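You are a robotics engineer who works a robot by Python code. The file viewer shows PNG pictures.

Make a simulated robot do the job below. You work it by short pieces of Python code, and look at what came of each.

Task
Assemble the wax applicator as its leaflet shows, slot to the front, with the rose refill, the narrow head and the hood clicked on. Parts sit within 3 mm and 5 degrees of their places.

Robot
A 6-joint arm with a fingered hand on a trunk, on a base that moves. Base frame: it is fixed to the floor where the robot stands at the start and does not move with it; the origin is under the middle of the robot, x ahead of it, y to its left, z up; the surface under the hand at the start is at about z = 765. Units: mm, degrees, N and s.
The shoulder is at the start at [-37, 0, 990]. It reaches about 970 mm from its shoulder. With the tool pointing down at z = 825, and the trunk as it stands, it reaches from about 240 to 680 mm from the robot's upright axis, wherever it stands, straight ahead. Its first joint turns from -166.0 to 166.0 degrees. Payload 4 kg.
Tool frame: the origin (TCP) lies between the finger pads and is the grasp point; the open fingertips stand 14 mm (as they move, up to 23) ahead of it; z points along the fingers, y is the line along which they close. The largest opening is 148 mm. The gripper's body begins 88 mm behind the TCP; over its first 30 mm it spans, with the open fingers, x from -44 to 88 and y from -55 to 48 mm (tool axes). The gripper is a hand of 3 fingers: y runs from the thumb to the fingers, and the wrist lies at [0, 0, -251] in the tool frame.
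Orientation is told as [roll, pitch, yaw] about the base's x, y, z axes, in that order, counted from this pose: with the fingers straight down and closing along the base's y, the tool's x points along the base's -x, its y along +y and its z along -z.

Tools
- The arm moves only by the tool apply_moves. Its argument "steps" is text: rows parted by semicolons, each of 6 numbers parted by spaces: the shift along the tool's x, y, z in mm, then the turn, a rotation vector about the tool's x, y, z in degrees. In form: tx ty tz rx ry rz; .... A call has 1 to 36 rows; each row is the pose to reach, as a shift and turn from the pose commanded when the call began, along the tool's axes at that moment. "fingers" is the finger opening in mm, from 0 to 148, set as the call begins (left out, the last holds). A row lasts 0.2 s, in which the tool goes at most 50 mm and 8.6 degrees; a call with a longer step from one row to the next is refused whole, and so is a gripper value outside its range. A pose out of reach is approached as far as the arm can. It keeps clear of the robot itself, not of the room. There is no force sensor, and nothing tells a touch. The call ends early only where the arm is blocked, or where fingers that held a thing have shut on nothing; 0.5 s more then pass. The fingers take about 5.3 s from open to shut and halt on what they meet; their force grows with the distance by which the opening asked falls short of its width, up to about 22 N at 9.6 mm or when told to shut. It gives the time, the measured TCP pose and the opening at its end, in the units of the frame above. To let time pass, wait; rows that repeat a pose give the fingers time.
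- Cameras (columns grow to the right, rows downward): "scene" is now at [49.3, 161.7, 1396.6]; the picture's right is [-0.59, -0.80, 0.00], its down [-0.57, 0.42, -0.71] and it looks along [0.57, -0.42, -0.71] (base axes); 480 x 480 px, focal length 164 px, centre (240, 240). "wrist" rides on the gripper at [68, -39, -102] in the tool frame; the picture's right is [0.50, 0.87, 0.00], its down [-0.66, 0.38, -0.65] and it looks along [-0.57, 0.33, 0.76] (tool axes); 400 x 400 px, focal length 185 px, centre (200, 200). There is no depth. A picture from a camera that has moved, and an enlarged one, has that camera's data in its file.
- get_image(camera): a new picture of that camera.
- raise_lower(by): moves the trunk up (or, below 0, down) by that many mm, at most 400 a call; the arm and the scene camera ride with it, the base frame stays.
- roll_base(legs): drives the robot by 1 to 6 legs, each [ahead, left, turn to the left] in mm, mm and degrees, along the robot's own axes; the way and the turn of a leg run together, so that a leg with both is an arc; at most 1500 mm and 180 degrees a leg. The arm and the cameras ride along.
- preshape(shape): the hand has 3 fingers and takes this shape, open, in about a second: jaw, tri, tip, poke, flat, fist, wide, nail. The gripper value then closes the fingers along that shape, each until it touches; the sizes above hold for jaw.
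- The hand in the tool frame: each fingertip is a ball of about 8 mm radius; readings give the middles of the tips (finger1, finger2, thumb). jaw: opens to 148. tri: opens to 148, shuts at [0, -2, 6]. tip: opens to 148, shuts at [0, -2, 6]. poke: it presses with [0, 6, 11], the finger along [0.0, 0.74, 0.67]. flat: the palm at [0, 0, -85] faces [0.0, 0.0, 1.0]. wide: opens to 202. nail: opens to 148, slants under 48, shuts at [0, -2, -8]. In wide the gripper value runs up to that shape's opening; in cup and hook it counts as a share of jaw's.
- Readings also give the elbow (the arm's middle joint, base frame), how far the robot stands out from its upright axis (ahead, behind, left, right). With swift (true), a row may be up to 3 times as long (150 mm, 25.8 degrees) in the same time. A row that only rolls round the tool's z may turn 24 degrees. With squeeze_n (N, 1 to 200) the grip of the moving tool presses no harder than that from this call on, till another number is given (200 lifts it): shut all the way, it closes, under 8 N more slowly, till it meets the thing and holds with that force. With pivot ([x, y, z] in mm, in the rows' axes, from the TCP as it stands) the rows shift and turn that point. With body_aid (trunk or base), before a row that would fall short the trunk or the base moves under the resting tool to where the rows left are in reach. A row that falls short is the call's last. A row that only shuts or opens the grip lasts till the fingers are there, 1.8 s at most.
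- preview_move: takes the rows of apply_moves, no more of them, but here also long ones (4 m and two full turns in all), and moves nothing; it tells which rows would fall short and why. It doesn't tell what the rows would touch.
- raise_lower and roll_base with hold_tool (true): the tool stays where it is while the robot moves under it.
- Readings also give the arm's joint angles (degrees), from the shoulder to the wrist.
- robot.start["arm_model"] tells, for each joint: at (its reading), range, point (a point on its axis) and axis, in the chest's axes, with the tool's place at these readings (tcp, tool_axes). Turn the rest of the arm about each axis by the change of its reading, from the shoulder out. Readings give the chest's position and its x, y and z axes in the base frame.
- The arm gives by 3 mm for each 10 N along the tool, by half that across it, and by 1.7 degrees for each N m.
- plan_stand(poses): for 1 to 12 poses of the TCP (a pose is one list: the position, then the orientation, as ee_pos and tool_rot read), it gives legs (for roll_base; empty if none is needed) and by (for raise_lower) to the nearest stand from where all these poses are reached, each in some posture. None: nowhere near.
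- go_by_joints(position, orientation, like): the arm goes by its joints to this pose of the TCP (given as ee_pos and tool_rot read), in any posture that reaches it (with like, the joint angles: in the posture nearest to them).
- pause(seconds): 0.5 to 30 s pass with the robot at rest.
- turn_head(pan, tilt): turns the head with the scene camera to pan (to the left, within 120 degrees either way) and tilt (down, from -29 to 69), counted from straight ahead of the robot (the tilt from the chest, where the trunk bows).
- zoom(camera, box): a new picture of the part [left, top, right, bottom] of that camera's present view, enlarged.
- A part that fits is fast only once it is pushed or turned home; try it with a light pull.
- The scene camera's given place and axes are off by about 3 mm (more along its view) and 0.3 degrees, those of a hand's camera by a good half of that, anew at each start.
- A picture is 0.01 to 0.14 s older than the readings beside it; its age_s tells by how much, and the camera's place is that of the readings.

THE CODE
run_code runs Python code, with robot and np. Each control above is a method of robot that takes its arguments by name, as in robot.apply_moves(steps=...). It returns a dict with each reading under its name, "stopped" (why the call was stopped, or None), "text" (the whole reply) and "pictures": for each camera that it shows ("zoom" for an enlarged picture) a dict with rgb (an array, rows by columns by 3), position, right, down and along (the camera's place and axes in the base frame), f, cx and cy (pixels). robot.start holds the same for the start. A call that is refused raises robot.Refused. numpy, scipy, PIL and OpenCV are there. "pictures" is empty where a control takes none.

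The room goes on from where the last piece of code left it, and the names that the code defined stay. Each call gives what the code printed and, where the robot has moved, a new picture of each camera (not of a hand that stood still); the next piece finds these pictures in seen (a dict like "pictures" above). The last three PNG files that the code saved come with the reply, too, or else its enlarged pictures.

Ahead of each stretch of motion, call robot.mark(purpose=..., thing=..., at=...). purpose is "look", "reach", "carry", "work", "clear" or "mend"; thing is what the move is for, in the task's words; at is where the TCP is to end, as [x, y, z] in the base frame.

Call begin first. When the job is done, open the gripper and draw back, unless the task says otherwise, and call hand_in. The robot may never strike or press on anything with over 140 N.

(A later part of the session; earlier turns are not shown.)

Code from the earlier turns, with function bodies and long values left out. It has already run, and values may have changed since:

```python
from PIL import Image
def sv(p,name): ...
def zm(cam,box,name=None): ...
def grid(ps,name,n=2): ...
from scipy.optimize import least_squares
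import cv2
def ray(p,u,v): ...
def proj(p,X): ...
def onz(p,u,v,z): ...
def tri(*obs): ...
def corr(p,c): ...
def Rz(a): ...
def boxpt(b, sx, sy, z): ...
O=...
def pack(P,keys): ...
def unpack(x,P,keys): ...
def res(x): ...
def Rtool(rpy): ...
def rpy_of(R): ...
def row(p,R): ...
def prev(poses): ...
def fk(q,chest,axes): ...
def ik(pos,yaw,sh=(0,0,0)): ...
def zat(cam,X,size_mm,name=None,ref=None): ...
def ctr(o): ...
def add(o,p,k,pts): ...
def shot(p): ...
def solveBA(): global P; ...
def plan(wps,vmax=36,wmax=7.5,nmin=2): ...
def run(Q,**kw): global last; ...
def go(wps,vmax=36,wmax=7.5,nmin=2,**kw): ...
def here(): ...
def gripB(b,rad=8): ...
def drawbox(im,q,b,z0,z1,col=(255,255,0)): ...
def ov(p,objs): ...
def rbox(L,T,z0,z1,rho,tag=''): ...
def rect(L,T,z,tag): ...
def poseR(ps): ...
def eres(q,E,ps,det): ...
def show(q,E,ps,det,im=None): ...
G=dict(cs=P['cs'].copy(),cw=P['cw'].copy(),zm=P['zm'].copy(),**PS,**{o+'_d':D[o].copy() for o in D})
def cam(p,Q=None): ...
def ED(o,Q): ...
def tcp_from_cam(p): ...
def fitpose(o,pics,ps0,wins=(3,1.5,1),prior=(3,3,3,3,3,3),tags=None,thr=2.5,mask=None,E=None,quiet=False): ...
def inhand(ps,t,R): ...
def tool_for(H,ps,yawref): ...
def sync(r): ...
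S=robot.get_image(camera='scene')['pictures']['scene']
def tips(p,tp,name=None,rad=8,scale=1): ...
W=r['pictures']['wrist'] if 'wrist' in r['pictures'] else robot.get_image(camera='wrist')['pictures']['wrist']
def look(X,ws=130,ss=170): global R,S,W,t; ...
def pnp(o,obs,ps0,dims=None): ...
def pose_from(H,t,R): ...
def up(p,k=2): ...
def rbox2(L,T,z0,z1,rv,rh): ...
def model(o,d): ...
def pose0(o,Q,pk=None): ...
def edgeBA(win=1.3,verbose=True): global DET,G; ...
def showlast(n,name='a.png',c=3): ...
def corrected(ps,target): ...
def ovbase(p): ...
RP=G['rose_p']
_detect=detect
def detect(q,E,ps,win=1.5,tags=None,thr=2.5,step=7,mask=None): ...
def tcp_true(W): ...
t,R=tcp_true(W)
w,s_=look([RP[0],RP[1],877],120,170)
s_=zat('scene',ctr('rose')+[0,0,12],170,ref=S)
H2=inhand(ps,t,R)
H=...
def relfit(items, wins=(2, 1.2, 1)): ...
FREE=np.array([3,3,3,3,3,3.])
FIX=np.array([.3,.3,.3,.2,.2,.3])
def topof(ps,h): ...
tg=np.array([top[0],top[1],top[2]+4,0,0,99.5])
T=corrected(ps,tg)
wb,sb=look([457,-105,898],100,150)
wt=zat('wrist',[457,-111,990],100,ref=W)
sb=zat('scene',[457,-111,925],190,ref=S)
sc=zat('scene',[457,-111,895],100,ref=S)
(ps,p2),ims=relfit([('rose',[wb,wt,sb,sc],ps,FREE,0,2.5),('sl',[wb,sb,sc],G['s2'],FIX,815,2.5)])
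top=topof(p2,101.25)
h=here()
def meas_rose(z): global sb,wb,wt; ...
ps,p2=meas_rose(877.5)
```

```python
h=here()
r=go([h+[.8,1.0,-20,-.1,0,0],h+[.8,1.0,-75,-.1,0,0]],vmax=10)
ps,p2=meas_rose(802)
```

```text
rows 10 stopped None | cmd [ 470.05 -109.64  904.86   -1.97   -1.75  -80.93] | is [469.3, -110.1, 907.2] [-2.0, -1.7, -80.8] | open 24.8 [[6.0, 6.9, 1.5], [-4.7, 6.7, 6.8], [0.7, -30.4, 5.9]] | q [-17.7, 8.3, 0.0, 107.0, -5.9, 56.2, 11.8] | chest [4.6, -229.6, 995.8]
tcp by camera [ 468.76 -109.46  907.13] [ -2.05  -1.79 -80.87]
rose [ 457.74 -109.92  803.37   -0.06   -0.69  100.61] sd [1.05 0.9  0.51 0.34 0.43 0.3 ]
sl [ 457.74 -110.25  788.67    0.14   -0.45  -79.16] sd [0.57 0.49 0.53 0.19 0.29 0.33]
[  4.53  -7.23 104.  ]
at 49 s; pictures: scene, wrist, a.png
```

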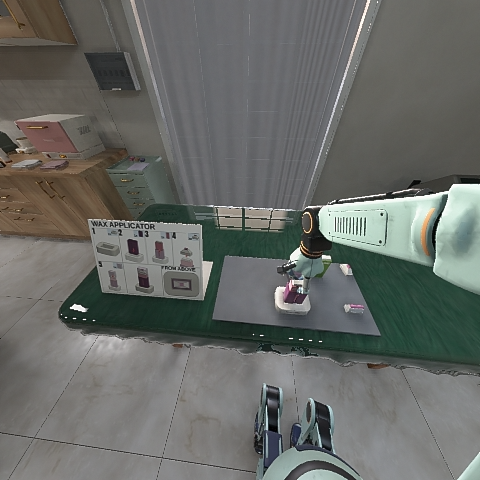

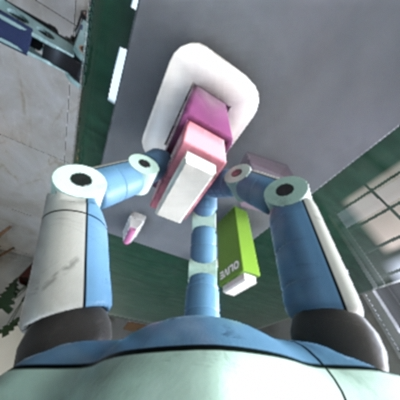

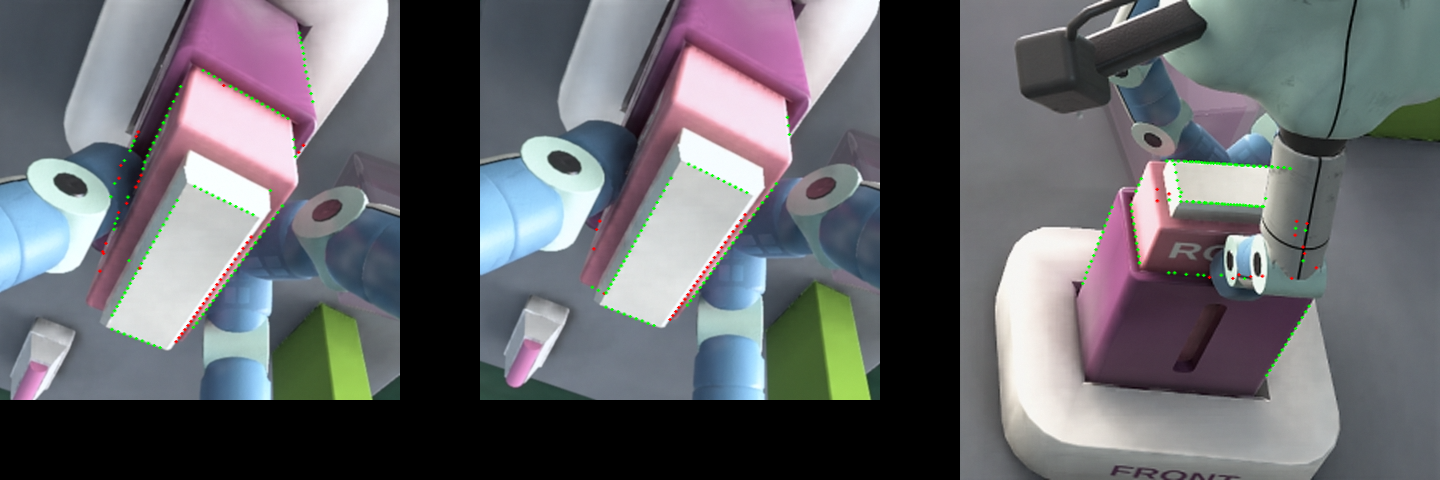

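```python
robot.mark(purpose='clear',thing='rose refill',at=[470,-110,955])
r=run([here()+[0,0,1,0,0,0]],fingers=64)
HP=np.array([667.0,-339.8,19.4]);yw=HP[2]-180
g=np.r_[HP[:2],0]+Rz(yw)@[0,8.5,0]
robot.mark(purpose='reach',thing='narrow head',at=[float(g[0]),float(g[1]),795])
h=here()
if r['opening']>58:
    Q=plan([h+[0,0,45,0,0,0],np.r_[h[:2]*.5+g[:2]*.5,962,0,0,(h[5]+yw)/2],np.r_[h[:2]*.05+g[:2]*.95,920,0,0,yw+4],[g[0]+.7,g[1]+.7,845,0,0,yw]]);print(Q)
    r=run(Q)
    w,s_=look([HP[0],HP[1],795],100,110)
    sb=zat('scene',[457,-111,865],160,ref=S)
    (ps,p2),ims=relfit([('rose',[sb],[457.5,-110.4,803,0,0,99.5],np.array([.3,.3,3,.3,.3,1]),893,2.5),('sl',[sb],G['s2'],FIX,815,2.5)],wins=(3,2,1.2,1))
    Image.fromarray(up(w)).save('a.png');Image.fromarray(up(s_)).save('b.png');grid(ims,'c.png',1)
```

```text
rows 1 stopped None | cmd [ 470.05 -109.64  905.86   -1.97   -1.75  -80.93] | is [468.9, -109.4, 904.9] [-2.2, -1.8, -81.0] | open 64.8 [[34.1, 20.1, 5.8], [-35.2, 21.2, 5.1], [-0.2, -39.7, 5.9]] | q [-17.7, 8.3, 0.0, 107.1, -5.9, 56.1, 11.7] | chest [4.6, -229.6, 995.7]
[[ 470.05 -109.64  919.61   -1.97   -1.75  -80.93]
 [ 470.05 -109.64  947.11   -1.97   -1.75  -80.93]
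 [ 485.67 -128.27  957.12   -1.54   -1.36  -87.16]
 [ 503.56 -149.59  959.32   -1.08   -0.96  -94.3 ]
 [ 521.46 -170.94  960.62   -0.67   -0.6  -101.44]
 [ 539.38 -192.3   961.44   -0.32   -0.29 -108.58]
 [ 557.31 -213.68  961.89   -0.07   -0.06 -115.73]
 [ 575.26 -235.09  961.83    0.      0.   -122.89]
 [ 593.15 -256.59  959.25    0.      0.   -130.05]
 [ 611.02 -278.12  954.24    0.      0.   -137.21]
 [ 628.9  -299.63  946.74    0.      0.   -144.37]
 [ 646.88 -321.04  935.35    0.      0.   -151.53]
 [ 662.52 -338.81  912.43    0.      0.   -157.62]
 [ 668.3  -345.07  879.21    0.      0.   -159.82]
 [ 670.13 -346.87  856.45    0.      0.   -160.48]
 [ 670.52 -347.12  845.      0.      0.   -160.6 ]]
rows 16 stopped None | cmd [ 670.52 -347.12  845.      0.      0.   -160.6 ] | is [666.7, -349.8, 844.8] [-0.1, 0.2, -160.6] | open 64.4 [[34.1, 20.1, 5.8], [-35.2, 21.2, 5.1], [-0.2, -39.7, 5.9]] | q [11.5, 39.0, 0.0, 63.4, 2.8, 66.2, 58.2] | chest [4.6, -229.6, 995.7]
tcp by camera [ 666.12 -350.71  845.83] [  -0.11    0.17 -160.67]
rose [ 457.49 -110.37  803.54   -0.01   -0.25  100.23] sd [0.29 0.27 0.95 0.18 0.25 0.49]
sl [ 457.78 -110.37  789.31    0.26   -0.13  -80.36] sd [0.28 0.27 0.29 0.14 0.18 0.27]
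at 54 s; pictures: scene, wrist, a.png, b.png, c.png
```

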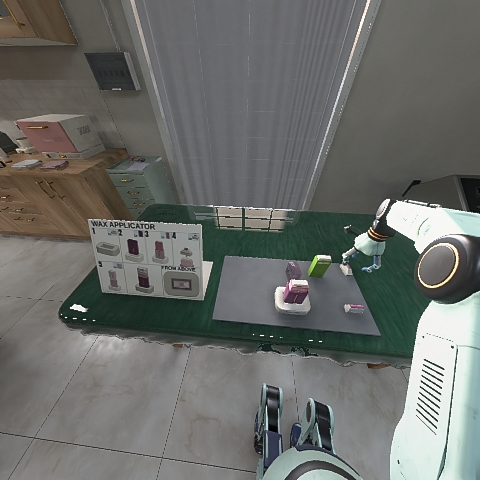

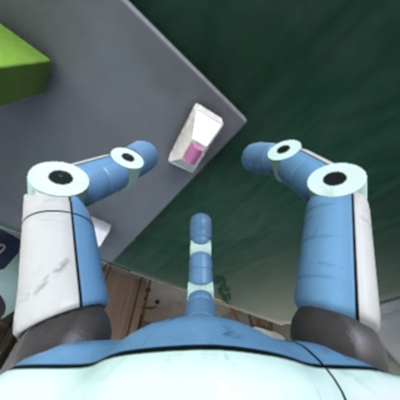

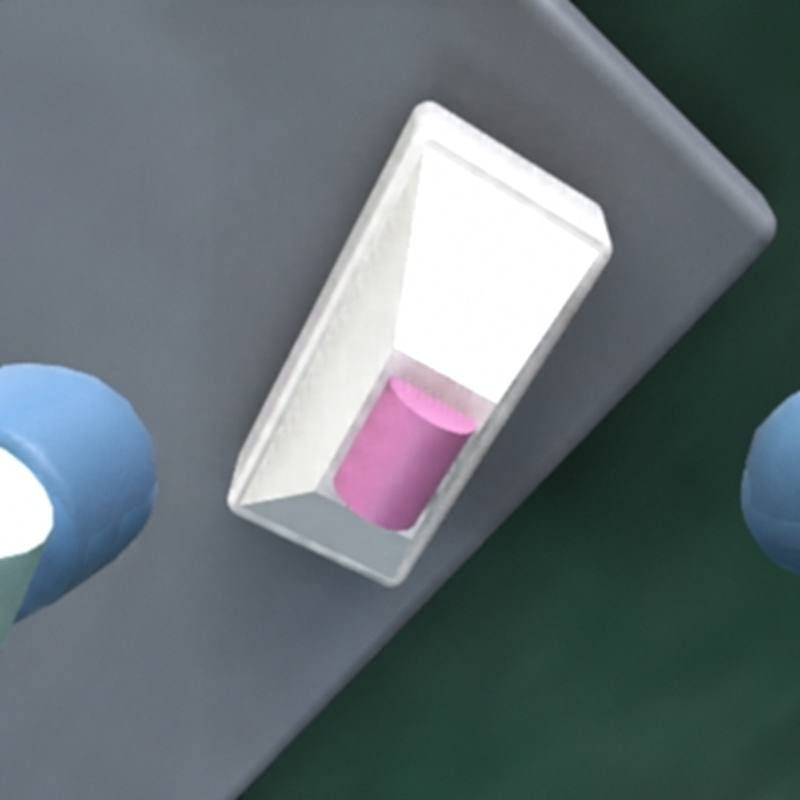

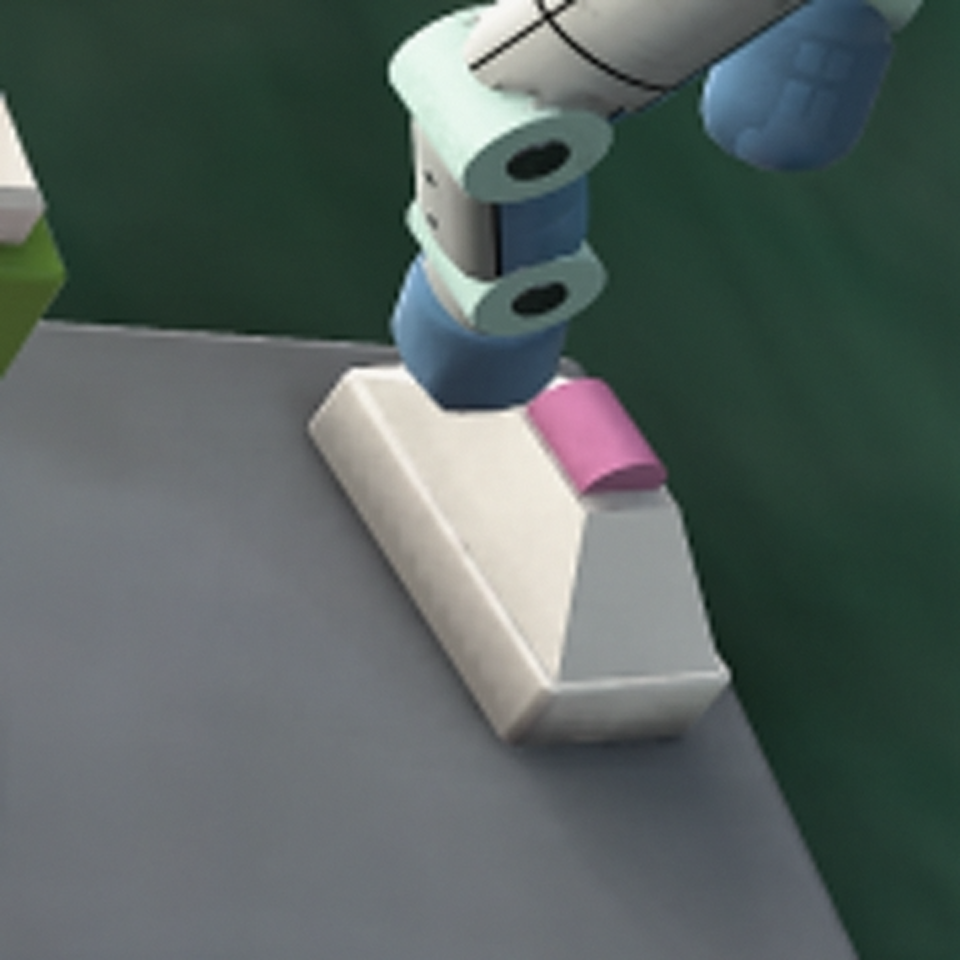

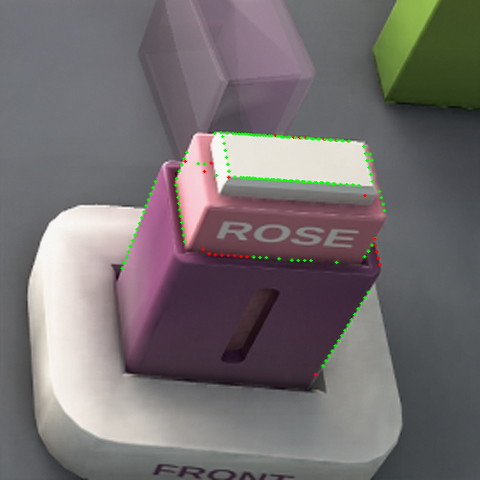

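```python
G['r3']=ps.copy()
hw,hs=w,s_
HO=[(w,1,1,0,212,48),(w,1,-1,0,301.5,101.5),(w,1,-1,1,307.5,126.5),(w,-1,-1,1,199,295),(w,-1,1,1,112,253.5),(w,1,1,2,196.5,174),(w,1,-1,2,248.5,201),(w,-1,1,2,157.5,245.5),(w,-1,-1,2,206,269.5),
(w,1,1,3,213,70.5),(w,1,-1,3,301.5,126),(w,-1,1,3,120.5,252),(w,-1,-1,3,197.5,288.5),
(s_,1,1,0,152.5,213.5),(s_,-1,1,0,253,373),(s_,-1,-1,0,341.5,369.5),(s_,-1,-1,1,367,337.5),(s_,-1,1,1,274,344),(s_,1,1,1,176,183.5),(s_,-1,1,2,293.5,256.5),(s_,-1,-1,2,339.5,252),(s_,-1,1,3,278.5,340.5),(s_,-1,-1,3,361,336)]
HO+=[(p,sx,sy,tz,u,v) for o,sx,sy,tz,p,k,u,v in O if o=='head']
def res(x):
    r=[]
    for p,sx,sy,k,u,v in HO:
        L,T_,z=[(x[4],x[5],0),(x[4],x[5],x[6]),(x[7],x[8],x[9]),(x[10],x[11],x[6])][k]
        q=corr(p,G['cw']+x[12:18]) if p is w else cam(p)
        X=x[:3]+Rz(x[3])@[sx*L/2,sy*T_/2,z];r+=list((proj(q,X)[0]-[u,v])*((X-q['position'])@q['along'])/q['f']/(.3 if p is w else .5))
    return np.r_[r,x[12:18]/[.5,.5,.5,.06,.06,.06]]
s=least_squares(res,np.r_[667,-340,779,19.4,53.5,25.3,13.3,20,12,31,51,23,np.zeros(6)],loss='soft_l1');print(s.x,np.sqrt(np.diag(np.linalg.inv(s.jac.T@s.jac))));HX=s.x
G[shot(W)]=HX[12:18].copy()
t,R=tcp_true(W);print(t,inhand(np.r_[HX[:3],0,0,HX[3]],t,R)[0])
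q=cam(w)
for u,v in[(389,113),(120,398),(290,3)]: print('mat',Rz(-HX[3])@(onz(q,u,v,HX[2]-1)-HX[:3]))
# leaflet, rectified
L=zm('scene',[85,205,210,330]);Lz=zm('scene',[122,258,168,304])
Image.fromarray(up(L)).save('a.png');Image.fromarray(up(Lz)).save('b.png')
```

```text
[ 667.7  -340.63  778.08   19.54   53.52   25.63   13.91   19.93   12.97   30.98   51.16   23.43    0.1    -0.93    0.01    0.02   -0.      0.01] [0.33 0.24 0.42 0.19 0.22 0.23 0.3  0.32 0.31 0.41 0.37 0.36 0.39 0.34 0.45 0.06 0.06 0.06]
[ 666.67 -350.21  845.18] [ 3.92 -8.56 67.13]
mat [ 35.69 -33.28  -1.  ]
mat [-86.22 -13.29  -1.  ]
mat [43.5  1.8 -1. ]
at 54 s; pictures: a.png, b.png
```

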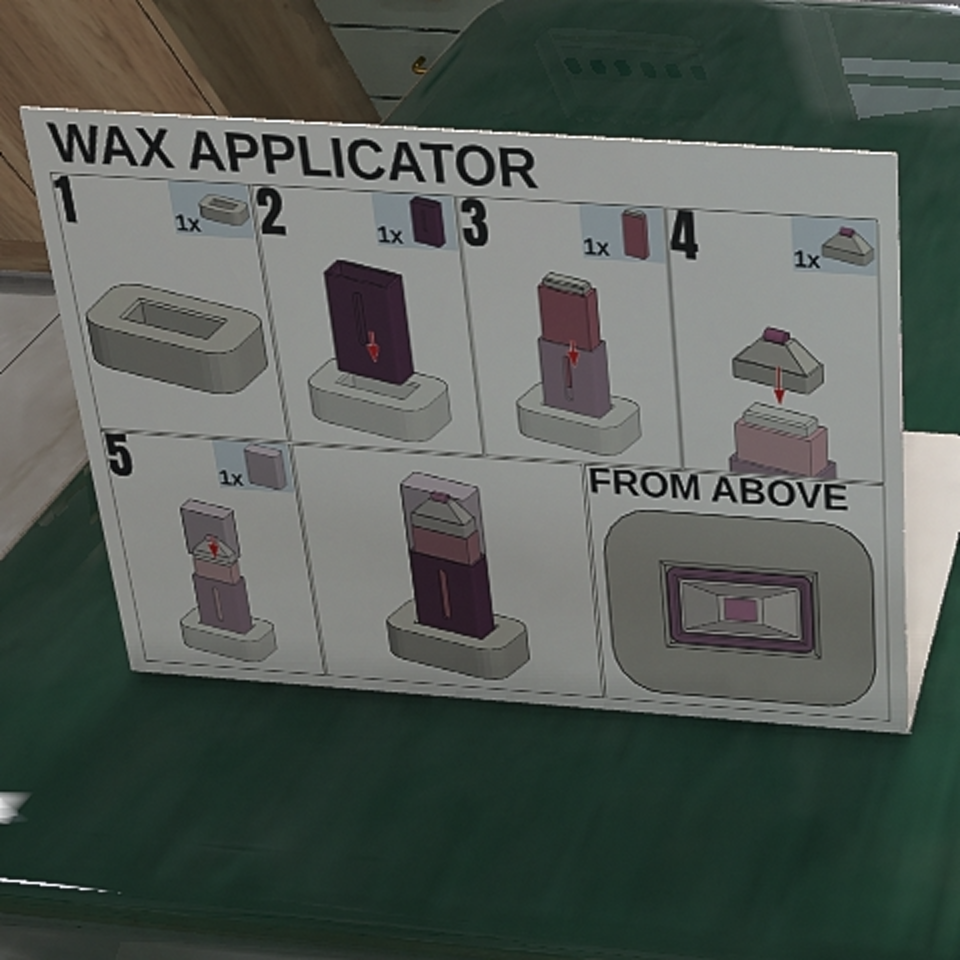

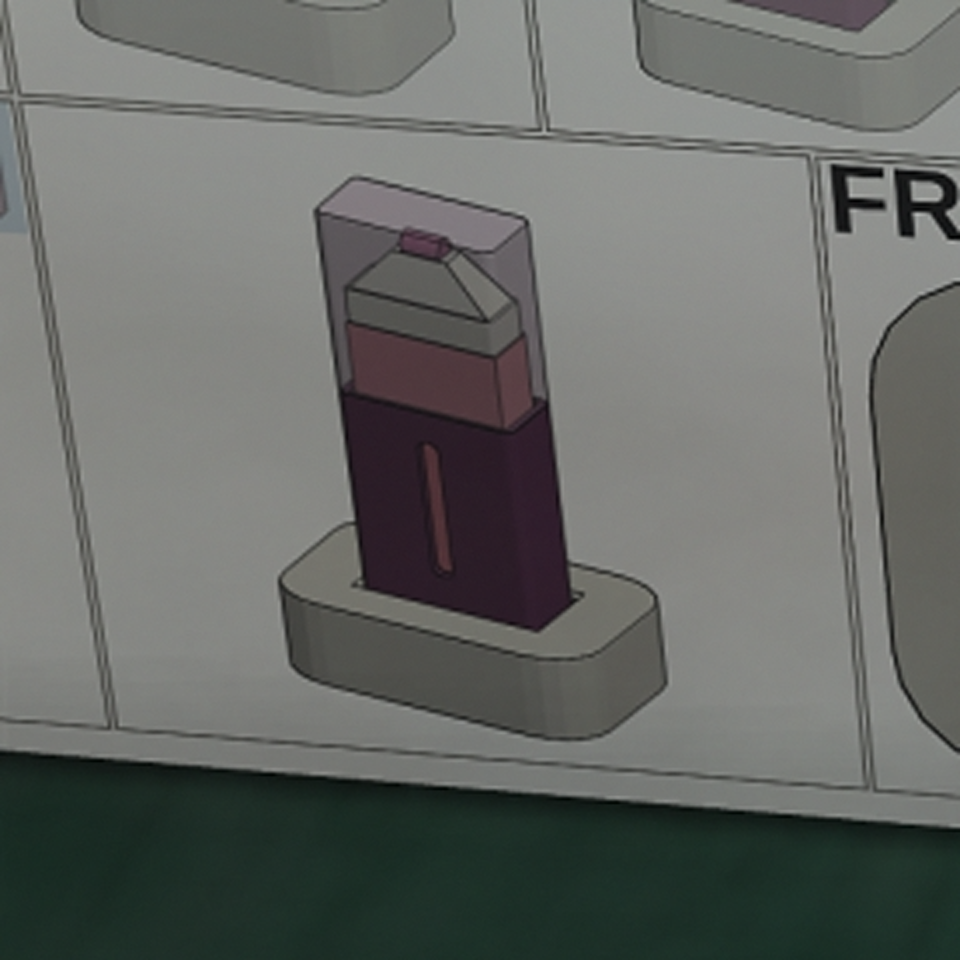

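```python
h=here()
r=go([h+[3.4,1.2,-25,0,0,.15],h+[3.6,1.3,-52.2,0.1,-.1,.2]],vmax=16)
def rect_e(L,T,z,tag): return rect(L,T,z,tag)
_model=model
def model(o,d):
    if o=='head':
        E=rbox2(53.6,25.7,0,13.9,1.5,1.0)+rect(19.9,13,31,'r')
        for sx,sy in[(1,1),(1,-1),(-1,-1),(-1,1)]:
            E.append((np.array([sx*25.6,sy*11.7,13.9]),np.array([sx*9.95,sy*6.5,31]),0,None,None,'f'))
        return E
    return _model(o,d)
G['head_d']=np.array([53.5,25.6,13.9,1.])
hp=np.r_[HX[:3],0,0,HX[3]]
w,s_=look([HP[0],HP[1],795],100,110)
ps,ims=fitpose('head',[w],hp,prior=(3,3,3,.3,.3,1));print(inhand(ps,t,R)[0]);grid([ims[0],s_],'a.png')
```

```text
rows 6 stopped None | cmd [ 674.12 -345.82  792.8     0.1    -0.1  -160.4 ] | is [674.2, -347.4, 791.3] [-0.1, 0.2, -160.5] | open 64.4 [[34.1, 20.1, 5.8], [-35.2, 21.2, 5.1], [-0.2, -39.7, 5.9]] | q [10.9, 43.5, 0.0, 63.8, 2.7, 61.3, 58.5] | chest [4.6, -229.6, 995.7]
tcp by camera [ 672.93 -346.63  791.68] [  -0.2     0.16 -160.5 ]
head pose [ 668.61 -338.82  778.94   -0.05    0.28   19.62] sd [0.2  0.17 0.38 0.24 0.25 0.27]
[-1.51 -8.75 12.76]
at 55 s; pictures: scene, wrist, a.png
```

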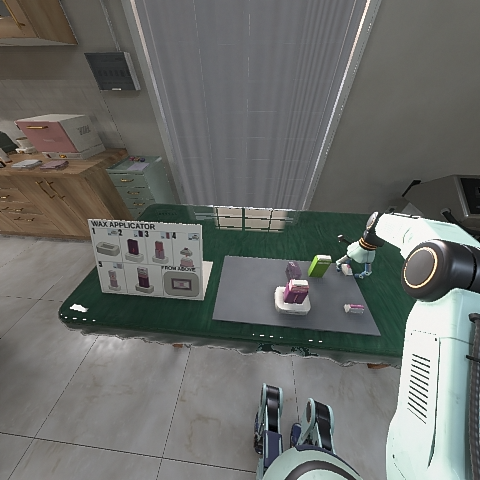

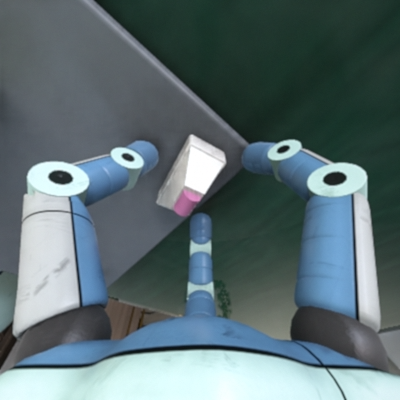

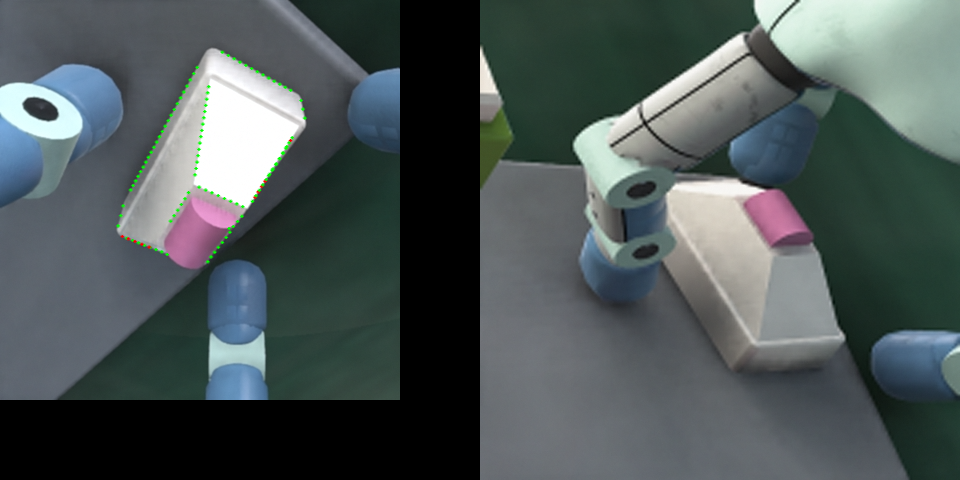

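```python
r=run([here()]*3,fingers=0,squeeze_n=8)
w,s_=look([HP[0],HP[1],795],100,110)
ps0=ps.copy()
ps,ims=fitpose('head',[w],ps0,wins=(4,2,1.2,1),prior=(3,3,3,6,6,6));H=inhand(ps,t,R);print(H[0]);grid([ims[0],s_,tips(w,r['fingertips'])],'a.png',3)
```

```text
rows 3 stopped None | cmd [ 674.12 -345.82  792.8     0.1    -0.1  -160.4 ] | is [674.6, -347.5, 791.5] [-0.1, -0.3, -160.5] | open 36.8 [[19.3, 13.5, 5.3], [-23.1, 14.1, 4.1], [0.1, -23.9, 4.5]] | q [10.8, 43.7, 0.0, 63.2, 2.4, 61.9, 58.7] | chest [4.6, -229.6, 995.7]
tcp by camera [ 672.21 -348.01  792.22] [  -0.09   -0.15 -160.37]
head pose [ 665.59 -340.99  780.75    2.13    0.77   15.99] sd [0.32 0.3  0.45 0.65 0.5  0.41]
[-3.86 -8.81 11.49]
at 58 s; pictures: scene, wrist, a.png
```

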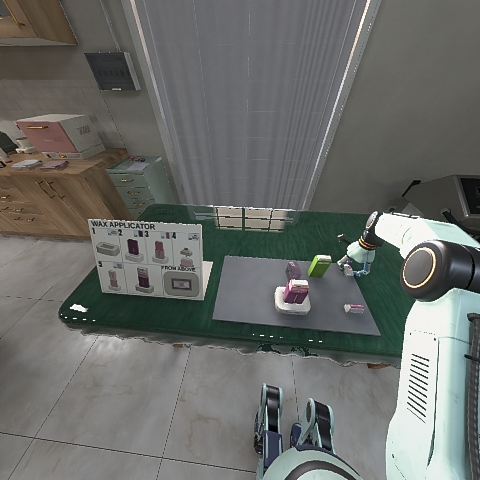

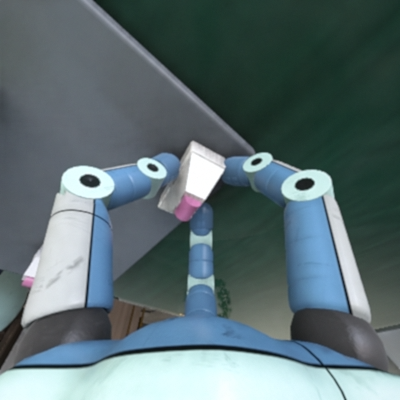

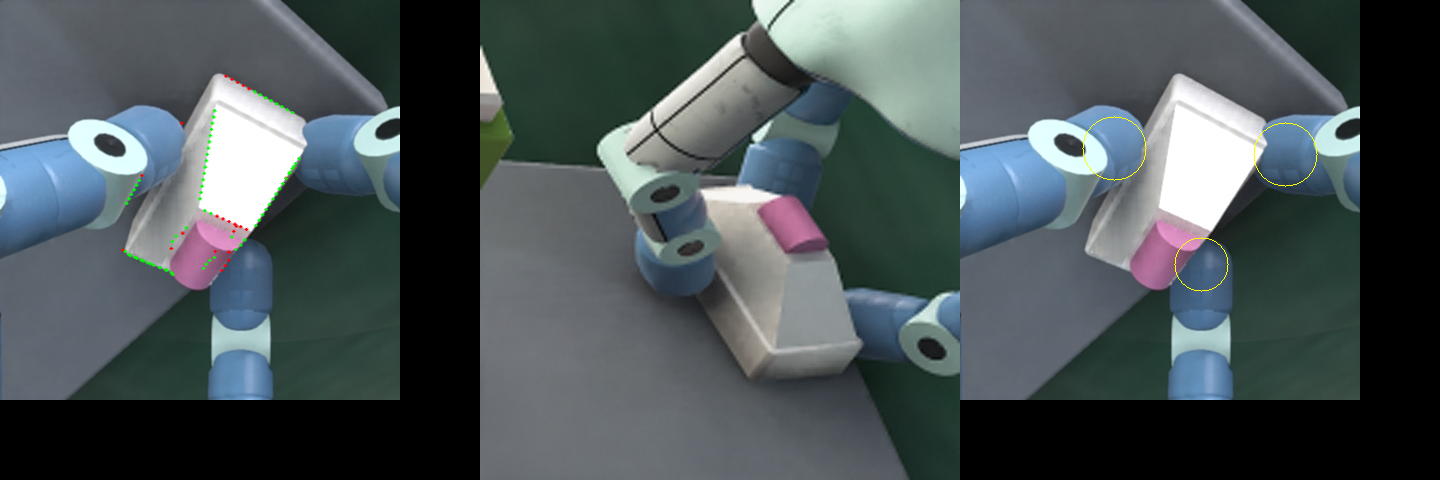

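```python
w=zat('wrist',[666,-340,797],80,ref=W);s_=zat('scene',[666,-340,795],90,ref=S)
Image.fromarray(up(w)).save('a.png');Image.fromarray(up(s_)).save('b.png')
print(robot.preview_move(steps='0 0 0 0 0 0')['text'],[t+R@f for f in r['fingertips']])
```

```text
every row is in reach
fingertips at the last pose, as now bent (base frame): [[695.0, -353.0, 788.0], [656.0, -368.0, 789.0], [665.0, -325.0, 788.0]] [array([ 694.91, -354.24,  786.85]), array([ 655.18, -369.05,  788.16]), array([ 664.27, -325.46,  787.76])]
at 58 s; pictures: scene, wrist, a.png, b.png
```

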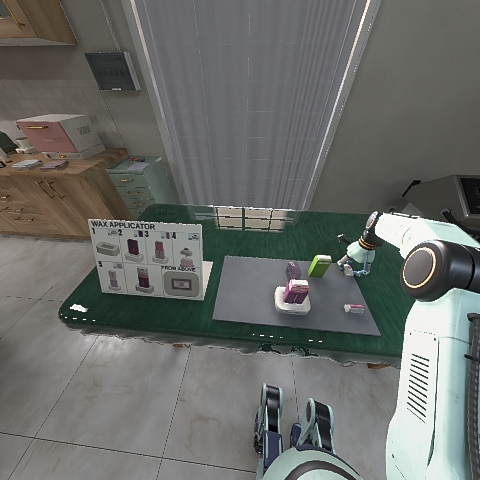

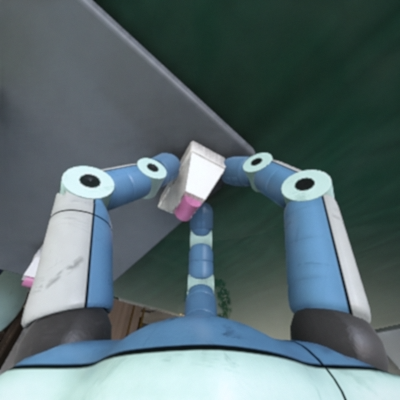

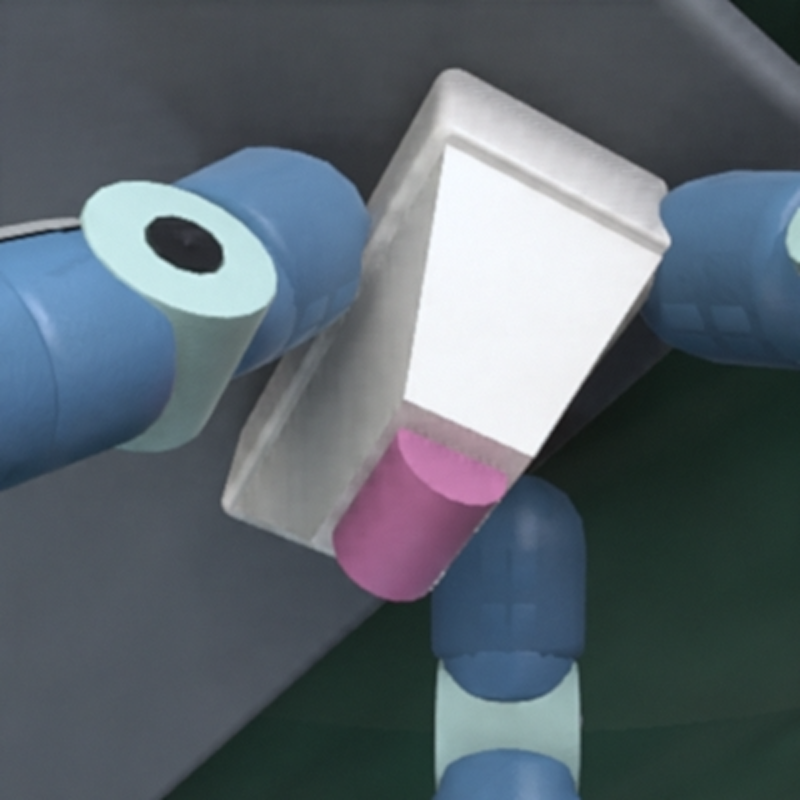

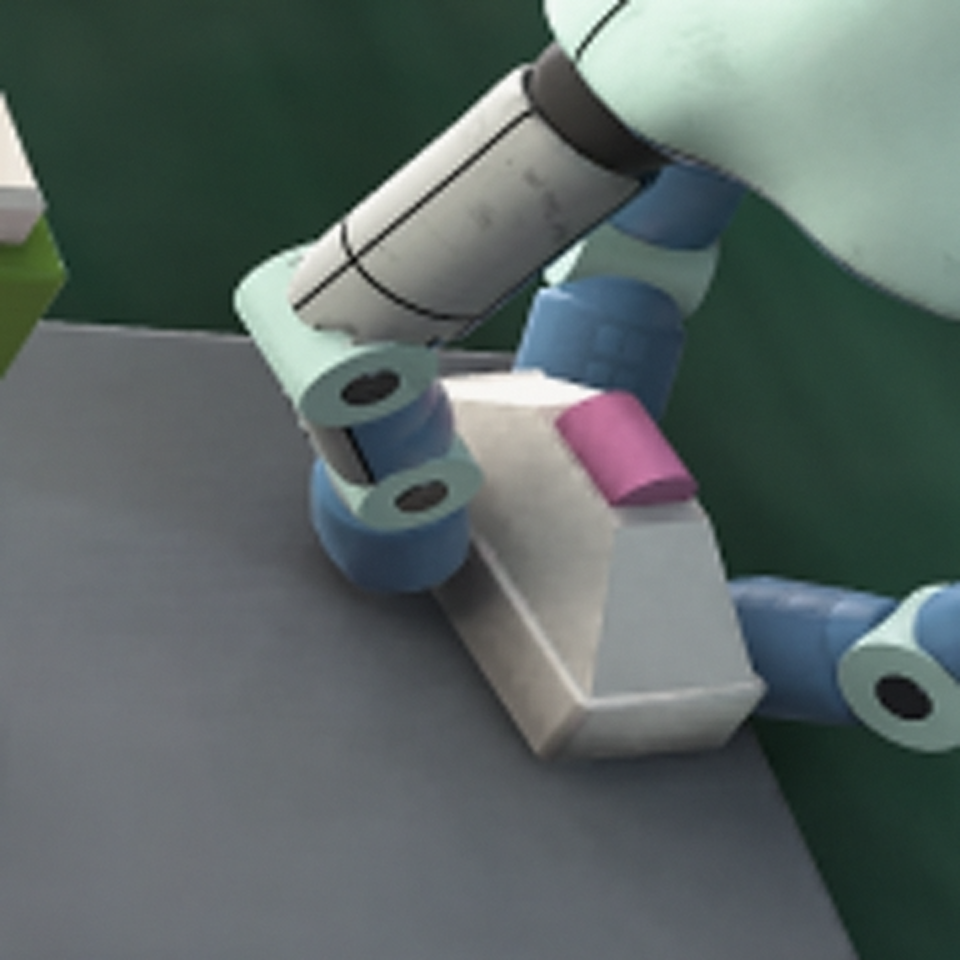

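```python
def hpnp(obs,ps0):
    def res(x):
        r=[]
        for p,sx,sy,k,u,v in obs:
            L,T_,z=[(HX[4],HX[5],0),(HX[4],HX[5],HX[6]),(HX[7],HX[8],HX[9]),(HX[10],HX[11],HX[6])][k]
            q=cam(p);X=x[:3]+poseR(x)@[sx*L/2,sy*T_/2,z];r+=list((proj(q,X)[0]-[u,v])*((X-q['position'])@q['along'])/q['f'])
        return np.array(r)
    s=least_squares(res,ps0,loss='soft_l1');print('pnp',s.x,np.round(s.fun,1));return s.x
ps=hpnp([(w,1,1,0,224,31),(w,1,-1,0,335,92),(w,1,1,3,223,70),(w,1,-1,3,331,127),(w,1,1,2,202,199),(w,1,-1,2,266,229),(w,-1,1,1,109,256),(w,-1,1,2,156,270)],ps)
ps,ims=fitpose('head',[w],ps,wins=(1.2,1),prior=(3,3,3,6,6,6));H=inhand(ps,t,R);print(H[0])
ntop=topof(G['r3'],123.5);print(ntop)
robot.mark(purpose='carry',thing='narrow head',at=[466,-110,931])
r=go([here()+[0,0,14,0,0,0]],nmin=3)
w,s_=look([666,-340,810],80,100)
ps,ims2=fitpose('head',[w],pose_from(H,t,R),wins=(3,1.5,1),prior=(3,3,3,6,6,6));H2=inhand(ps,t,R);print(H2[0]);grid(ims+ims2+[s_],'a.png',3)
```

```text
pnp [ 665.12 -344.95  778.32   -1.95    0.35   20.03] [ 0.1  0.  -0.2 -0.1 -0.  -0.1  0.1  0.1 -0.  -0.   0.  -0.1  0.1 -0.1 -0.2  0.2]
head pose [ 665.64 -344.16  779.56   -1.6     0.67   19.89] sd [0.22 0.19 0.36 0.43 0.32 0.27]
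[-4.87 -5.81 12.68]
[ 456.94 -110.34  927.04]
rows 3 stopped None | cmd [ 674.12 -345.82  806.8     0.1    -0.1  -160.4 ] | is [673.2, -348.0, 805.3] [-0.1, -0.3, -160.5] | open 35.8 [[19.0, 12.3, 5.5], [-23.1, 14.1, 4.1], [-0.1, -24.9, 5.2]] | q [11.0, 42.8, 0.0, 62.7, 2.5, 63.4, 58.7] | chest [4.6, -229.7, 995.7]
tcp by camera [ 674.32 -348.41  806.43] [   0.02   -0.18 -160.48]
head pose [ 667.8  -343.63  793.04   -1.78   -0.68   20.63] sd [0.21 0.19 0.35 0.43 0.33 0.26]
[-4.51 -6.7  13.4 ]
at 59 s; pictures: scene, wrist, a.png
```

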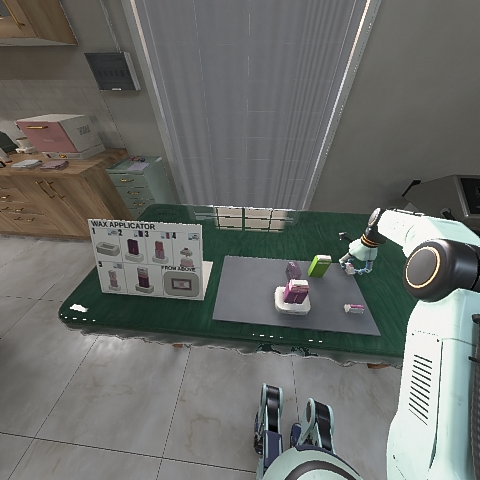

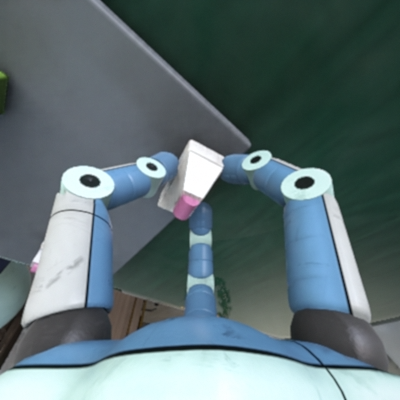

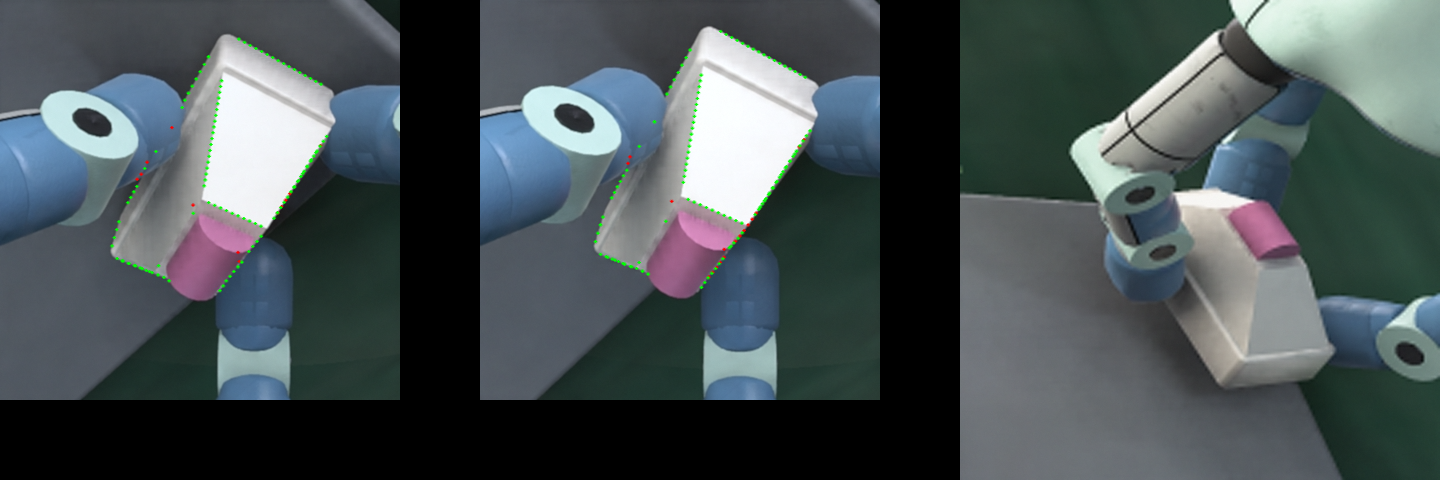

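```python
H=H2;T=tool_for(H,np.array([ntop[0],ntop[1],ntop[2]+14,0,0,100.2]),-80);T[:2]+=[.7,.7];print(T)
h=here();de=T[3:]-h[3:]
r=go([np.r_[h[:2]*.97+T[:2]*.03,915,h[3:]+.15*de],np.r_[(h[:2]*.6+T[:2]*.4),968,h[3:]+.5*de],np.r_[(h[:2]*.06+T[:2]*.94),966,h[3:]+.96*de],T],vmax=30)
wb,sb=look([457,-110,930],95,120);sc=zat('scene',[457,-111,880],170,ref=S)
ps,ims=fitpose('head',[wb],pose_from(H,t,R),wins=(4,2,1.2,1),prior=(3,3,3,6,6,6));print(inhand(ps,t,R)[0])
Image.fromarray(up(ims[0])).save('a.png');Image.fromarray(up(sb)).save('b.png')
```

```text
[ 463.96 -104.01  954.2    -1.88   -0.22  -80.89]
rows 17 stopped None | cmd [ 463.96 -104.01  954.2    -1.88   -0.22  -80.89] | is [464.4, -106.6, 955.3] [-2.1, -0.1, -80.9] | open 35.5 [[19.0, 12.3, 5.5], [-24.4, 13.3, 3.8], [-0.1, -24.9, 5.2]] | q [-18.0, 4.3, 0.0, 103.9, -3.9, 62.9, 10.4] | chest [4.6, -229.6, 995.7]
tcp by camera [ 462.93 -106.47  954.63] [ -2.05  -0.31 -80.89]
head pose [ 456.51 -112.22  942.13   -0.2    -1.14   98.89] sd [0.19 0.25 0.4  0.4  0.43 0.29]
[-4.59 -6.8  12.78]
at 63 s; pictures: scene, wrist, a.png, b.png
```

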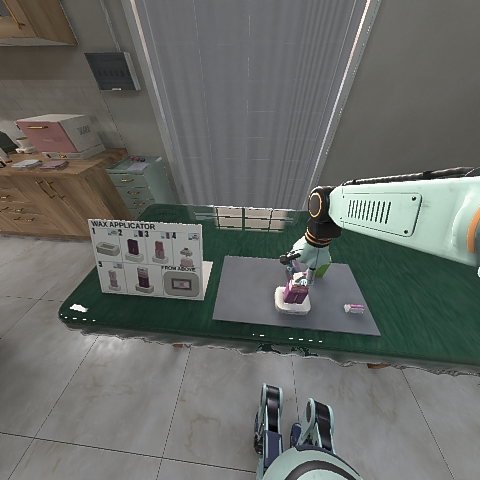

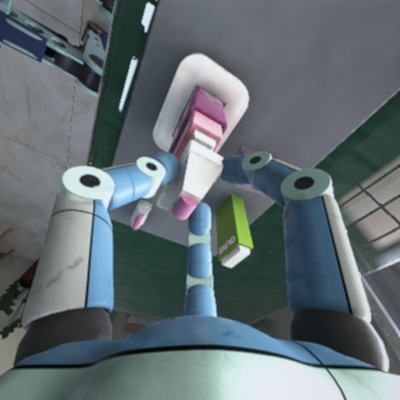

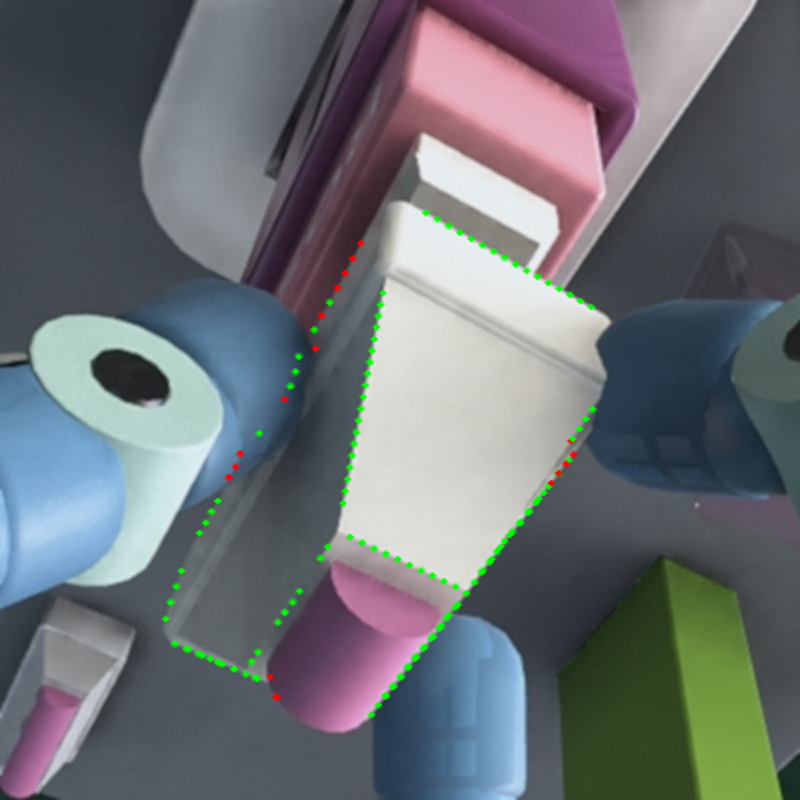

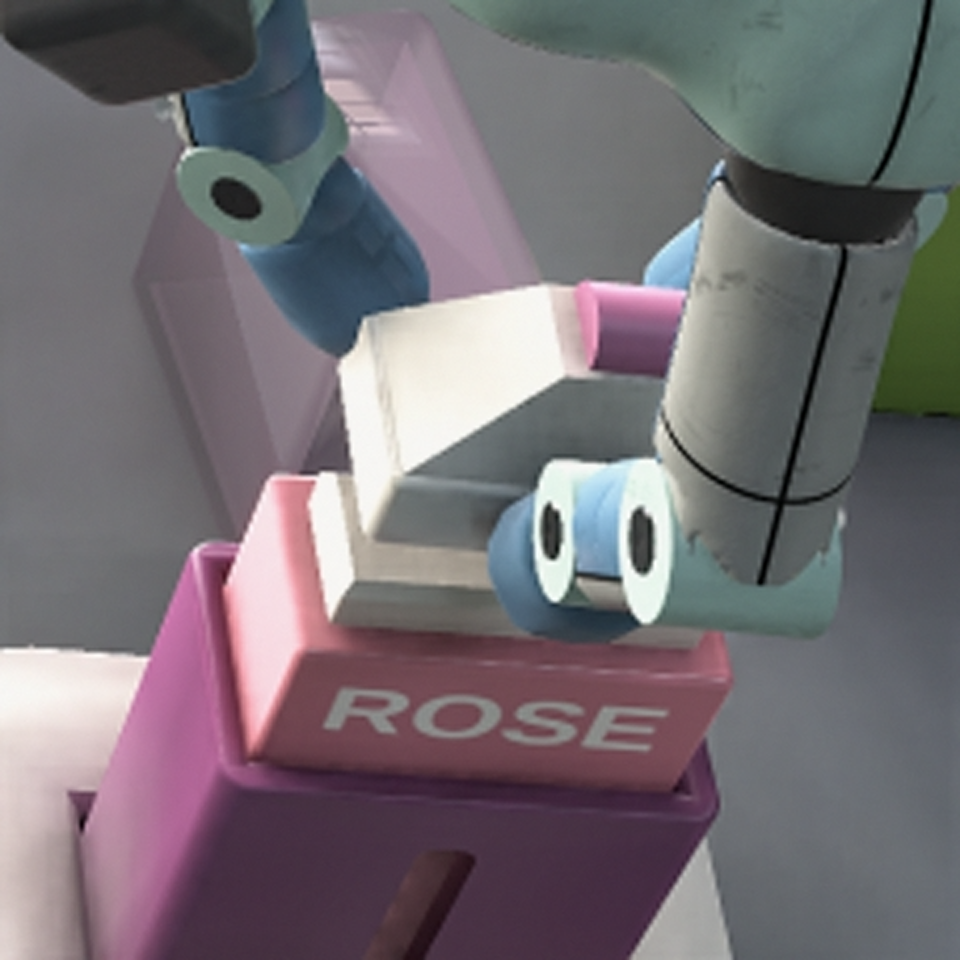

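```python
(ph,pr,p2),ims=relfit([('head',[wb,sb],ps,FREE,0,2.5),('rose',[wb,sb],G['r3'],np.array([.3,.3,.5,.3,.3,.5]),893,2.5),('sl',[wb,sc],G['s2'],FIX,815,2.5)],wins=(1.5,1.2,1));print(topof(pr,123.5));grid(ims,'a.png',3)
ph2=hpnp([(wb,1,1,0,197.5,98.5),(wb,1,1,3,192.5,138.5),(wb,1,1,2,169,266),(wb,1,-1,2,233.5,296),(wb,-1,1,1,81.5,318.5),(sb,1,1,0,183,270),(sb,1,-1,0,168.5,182.5),(sb,1,1,3,202,237),(sb,1,-1,3,188.5,161),(sb,1,1,2,283,187),(sb,1,-1,2,273,142.5)],ph)
for a,b in [((421,132),(330,622)),((557,207),(307,508)),((420,179),(360,580)),((541,246),(337,473))]:
    X,e=tri((cam(wb),a[0]/2,a[1]/2),(cam(sb),b[0]/2,b[1]/2));print(poseR(pr).T@(X-pr[:3]),e)
for p,pts in[(wb,[(421,132),(557,207)]),(sb,[(330,622),(307,508),(695,648)])]:
    print([poseR(pr).T@(onz(cam(p),u/2,v/2,pr[2]+114.2)-pr[:3]) for u,v in pts])
```

```text
head [ 456.25 -112.12  942.89    0.69   -0.83   98.84] sd [0.34 0.29 0.39 0.45 0.41 0.28]
rose [ 457.46 -110.3   803.35   -0.04   -0.42   99.99] sd [0.28 0.27 0.38 0.16 0.17 0.38]
sl [ 457.9  -110.38  789.32    0.15    0.04  -80.39] sd [0.26 0.25 0.27 0.14 0.15 0.25]
[ 456.56 -110.22  926.84]
pnp [ 456.74 -112.47  941.94    1.09   -0.37   99.21] [ 0.2 -0.3  0.3 -0.1  0.1  0.6  0.2  0.7 -0.1  0.3 -0.3  0.7  0.1  0.2 -0.3  0.7 -0.2 -0.9  0.   0.4  0.3  0. ]
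[ 23.88  10.97 117.82] [0.02 0.02]
[ 23.57  -6.99 115.28] [0.21 0.21]
[ 22.02   9.63 126.07] [0.24 0.24]
[ 22.83  -4.96 127.28] [0.03 0.03]
[array([ 22.73,  10.58, 114.32]), array([ 22.99,  -7.28, 114.2 ])]
[array([ 22.8 ,   8.92, 114.31]), array([ 23.46,  -7.6 , 114.2 ]), array([-22.93,   8.69, 114.22])]
at 63 s; pictures: a.png
```

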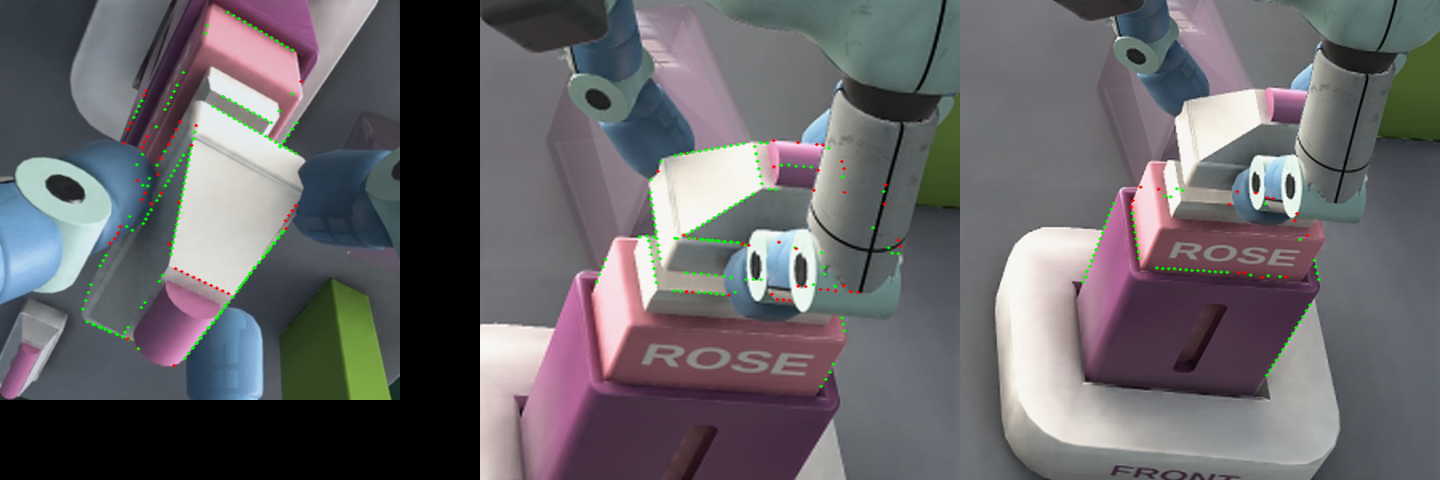

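```python
def occl(q,boxes):
    def m(X,c,tag):
        for ps,lo,hi in boxes:
            Rm=poseR(ps);o=Rm.T@(X-ps[:3]);d=Rm.T@(q['position']-X)
            t1=(np.array(lo)-o)/d;t2=(np.array(hi)-o)/d
            a=np.minimum(t1,t2).max();b=np.maximum(t1,t2).min()
            if b>max(a,0) and a<1: return False
        return True
    return m
def wire(p,E,ps,k=2,im=None,col=(0,255,0)):
    q=cam(p);im=up(p,k) if im is None else im
    for a,b,*_ in E:
        A,B=proj(q,[ps[:3]+poseR(ps)@a,ps[:3]+poseR(ps)@b])*k-.5
        cv2.line(im,tuple((A*16).astype(int).tolist()),tuple((B*16).astype(int).tolist()),col,1,cv2.LINE_AA,4)
    return im
print(G[shot(W)],G[shot(S)])
G[shot(W)]=np.zeros(6);G[shot(S)]=np.zeros(6)
# refill top, origin on the shoulder
ET=[e for e in rbox(54.6,27.1,-26,0,1.2) if e[5]!='b']+rect(46,17.5,0,'n')[::3]+rect(43.2,15.1,9.3,'r')
sh=np.r_[topof(pr,114.3),0,-.3,100]
out=[]
for p in (wb,sb):
    m=occl(cam(p),[(ph,(-28,-14,-1),(28,14,25)),(ph,(-8,10,-2),(16,35,60))])
    a,i1=fitpose('rose',[p],sh,wins=(2.5,1.5,1),prior=(3,3,.1,.2,.2,2),E=ET,mask=m)
    m=occl(cam(p),[(ph,(-8,14,-2),(16,45,70)),(ph,(-8,-6,31.5),(8,6,37))])
    b,i2=fitpose('head',[p],np.r_[ph[:2],942,ph[3:]],wins=(2,1.5,1),prior=(3,3,.1,1,1,2),mask=m)
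    print('diff',b-a);out+=i1+i2
grid(out,'a.png')
```

```text
[-0.19  0.31 -0.33  0.   -0.01 -0.01] [-0.07  0.09  0.14  0.   -0.01  0.01]
rose pose [ 456.99 -109.94  917.64   -0.     -0.3   100.25] sd [0.51 0.16 0.1  0.2  0.2  1.27]
head pose [ 456.7  -112.24  942.     -0.15   -0.75   99.71] sd [0.21 0.19 0.1  0.45 0.53 0.5 ]
diff [-0.29 -2.3  24.36 -0.15 -0.45 -0.54]
rose pose [ 456.43 -110.31  917.65    0.02   -0.31  100.6 ] sd [0.25 0.13 0.1  0.19 0.2  0.9 ]
head pose [ 456.96 -112.49  942.      1.11   -0.63   98.84] sd [0.41 0.2  0.1  0.54 0.76 0.8 ]
diff [ 0.53 -2.19 24.36  1.08 -0.32 -1.77]
at 63 s; pictures: a.png
```

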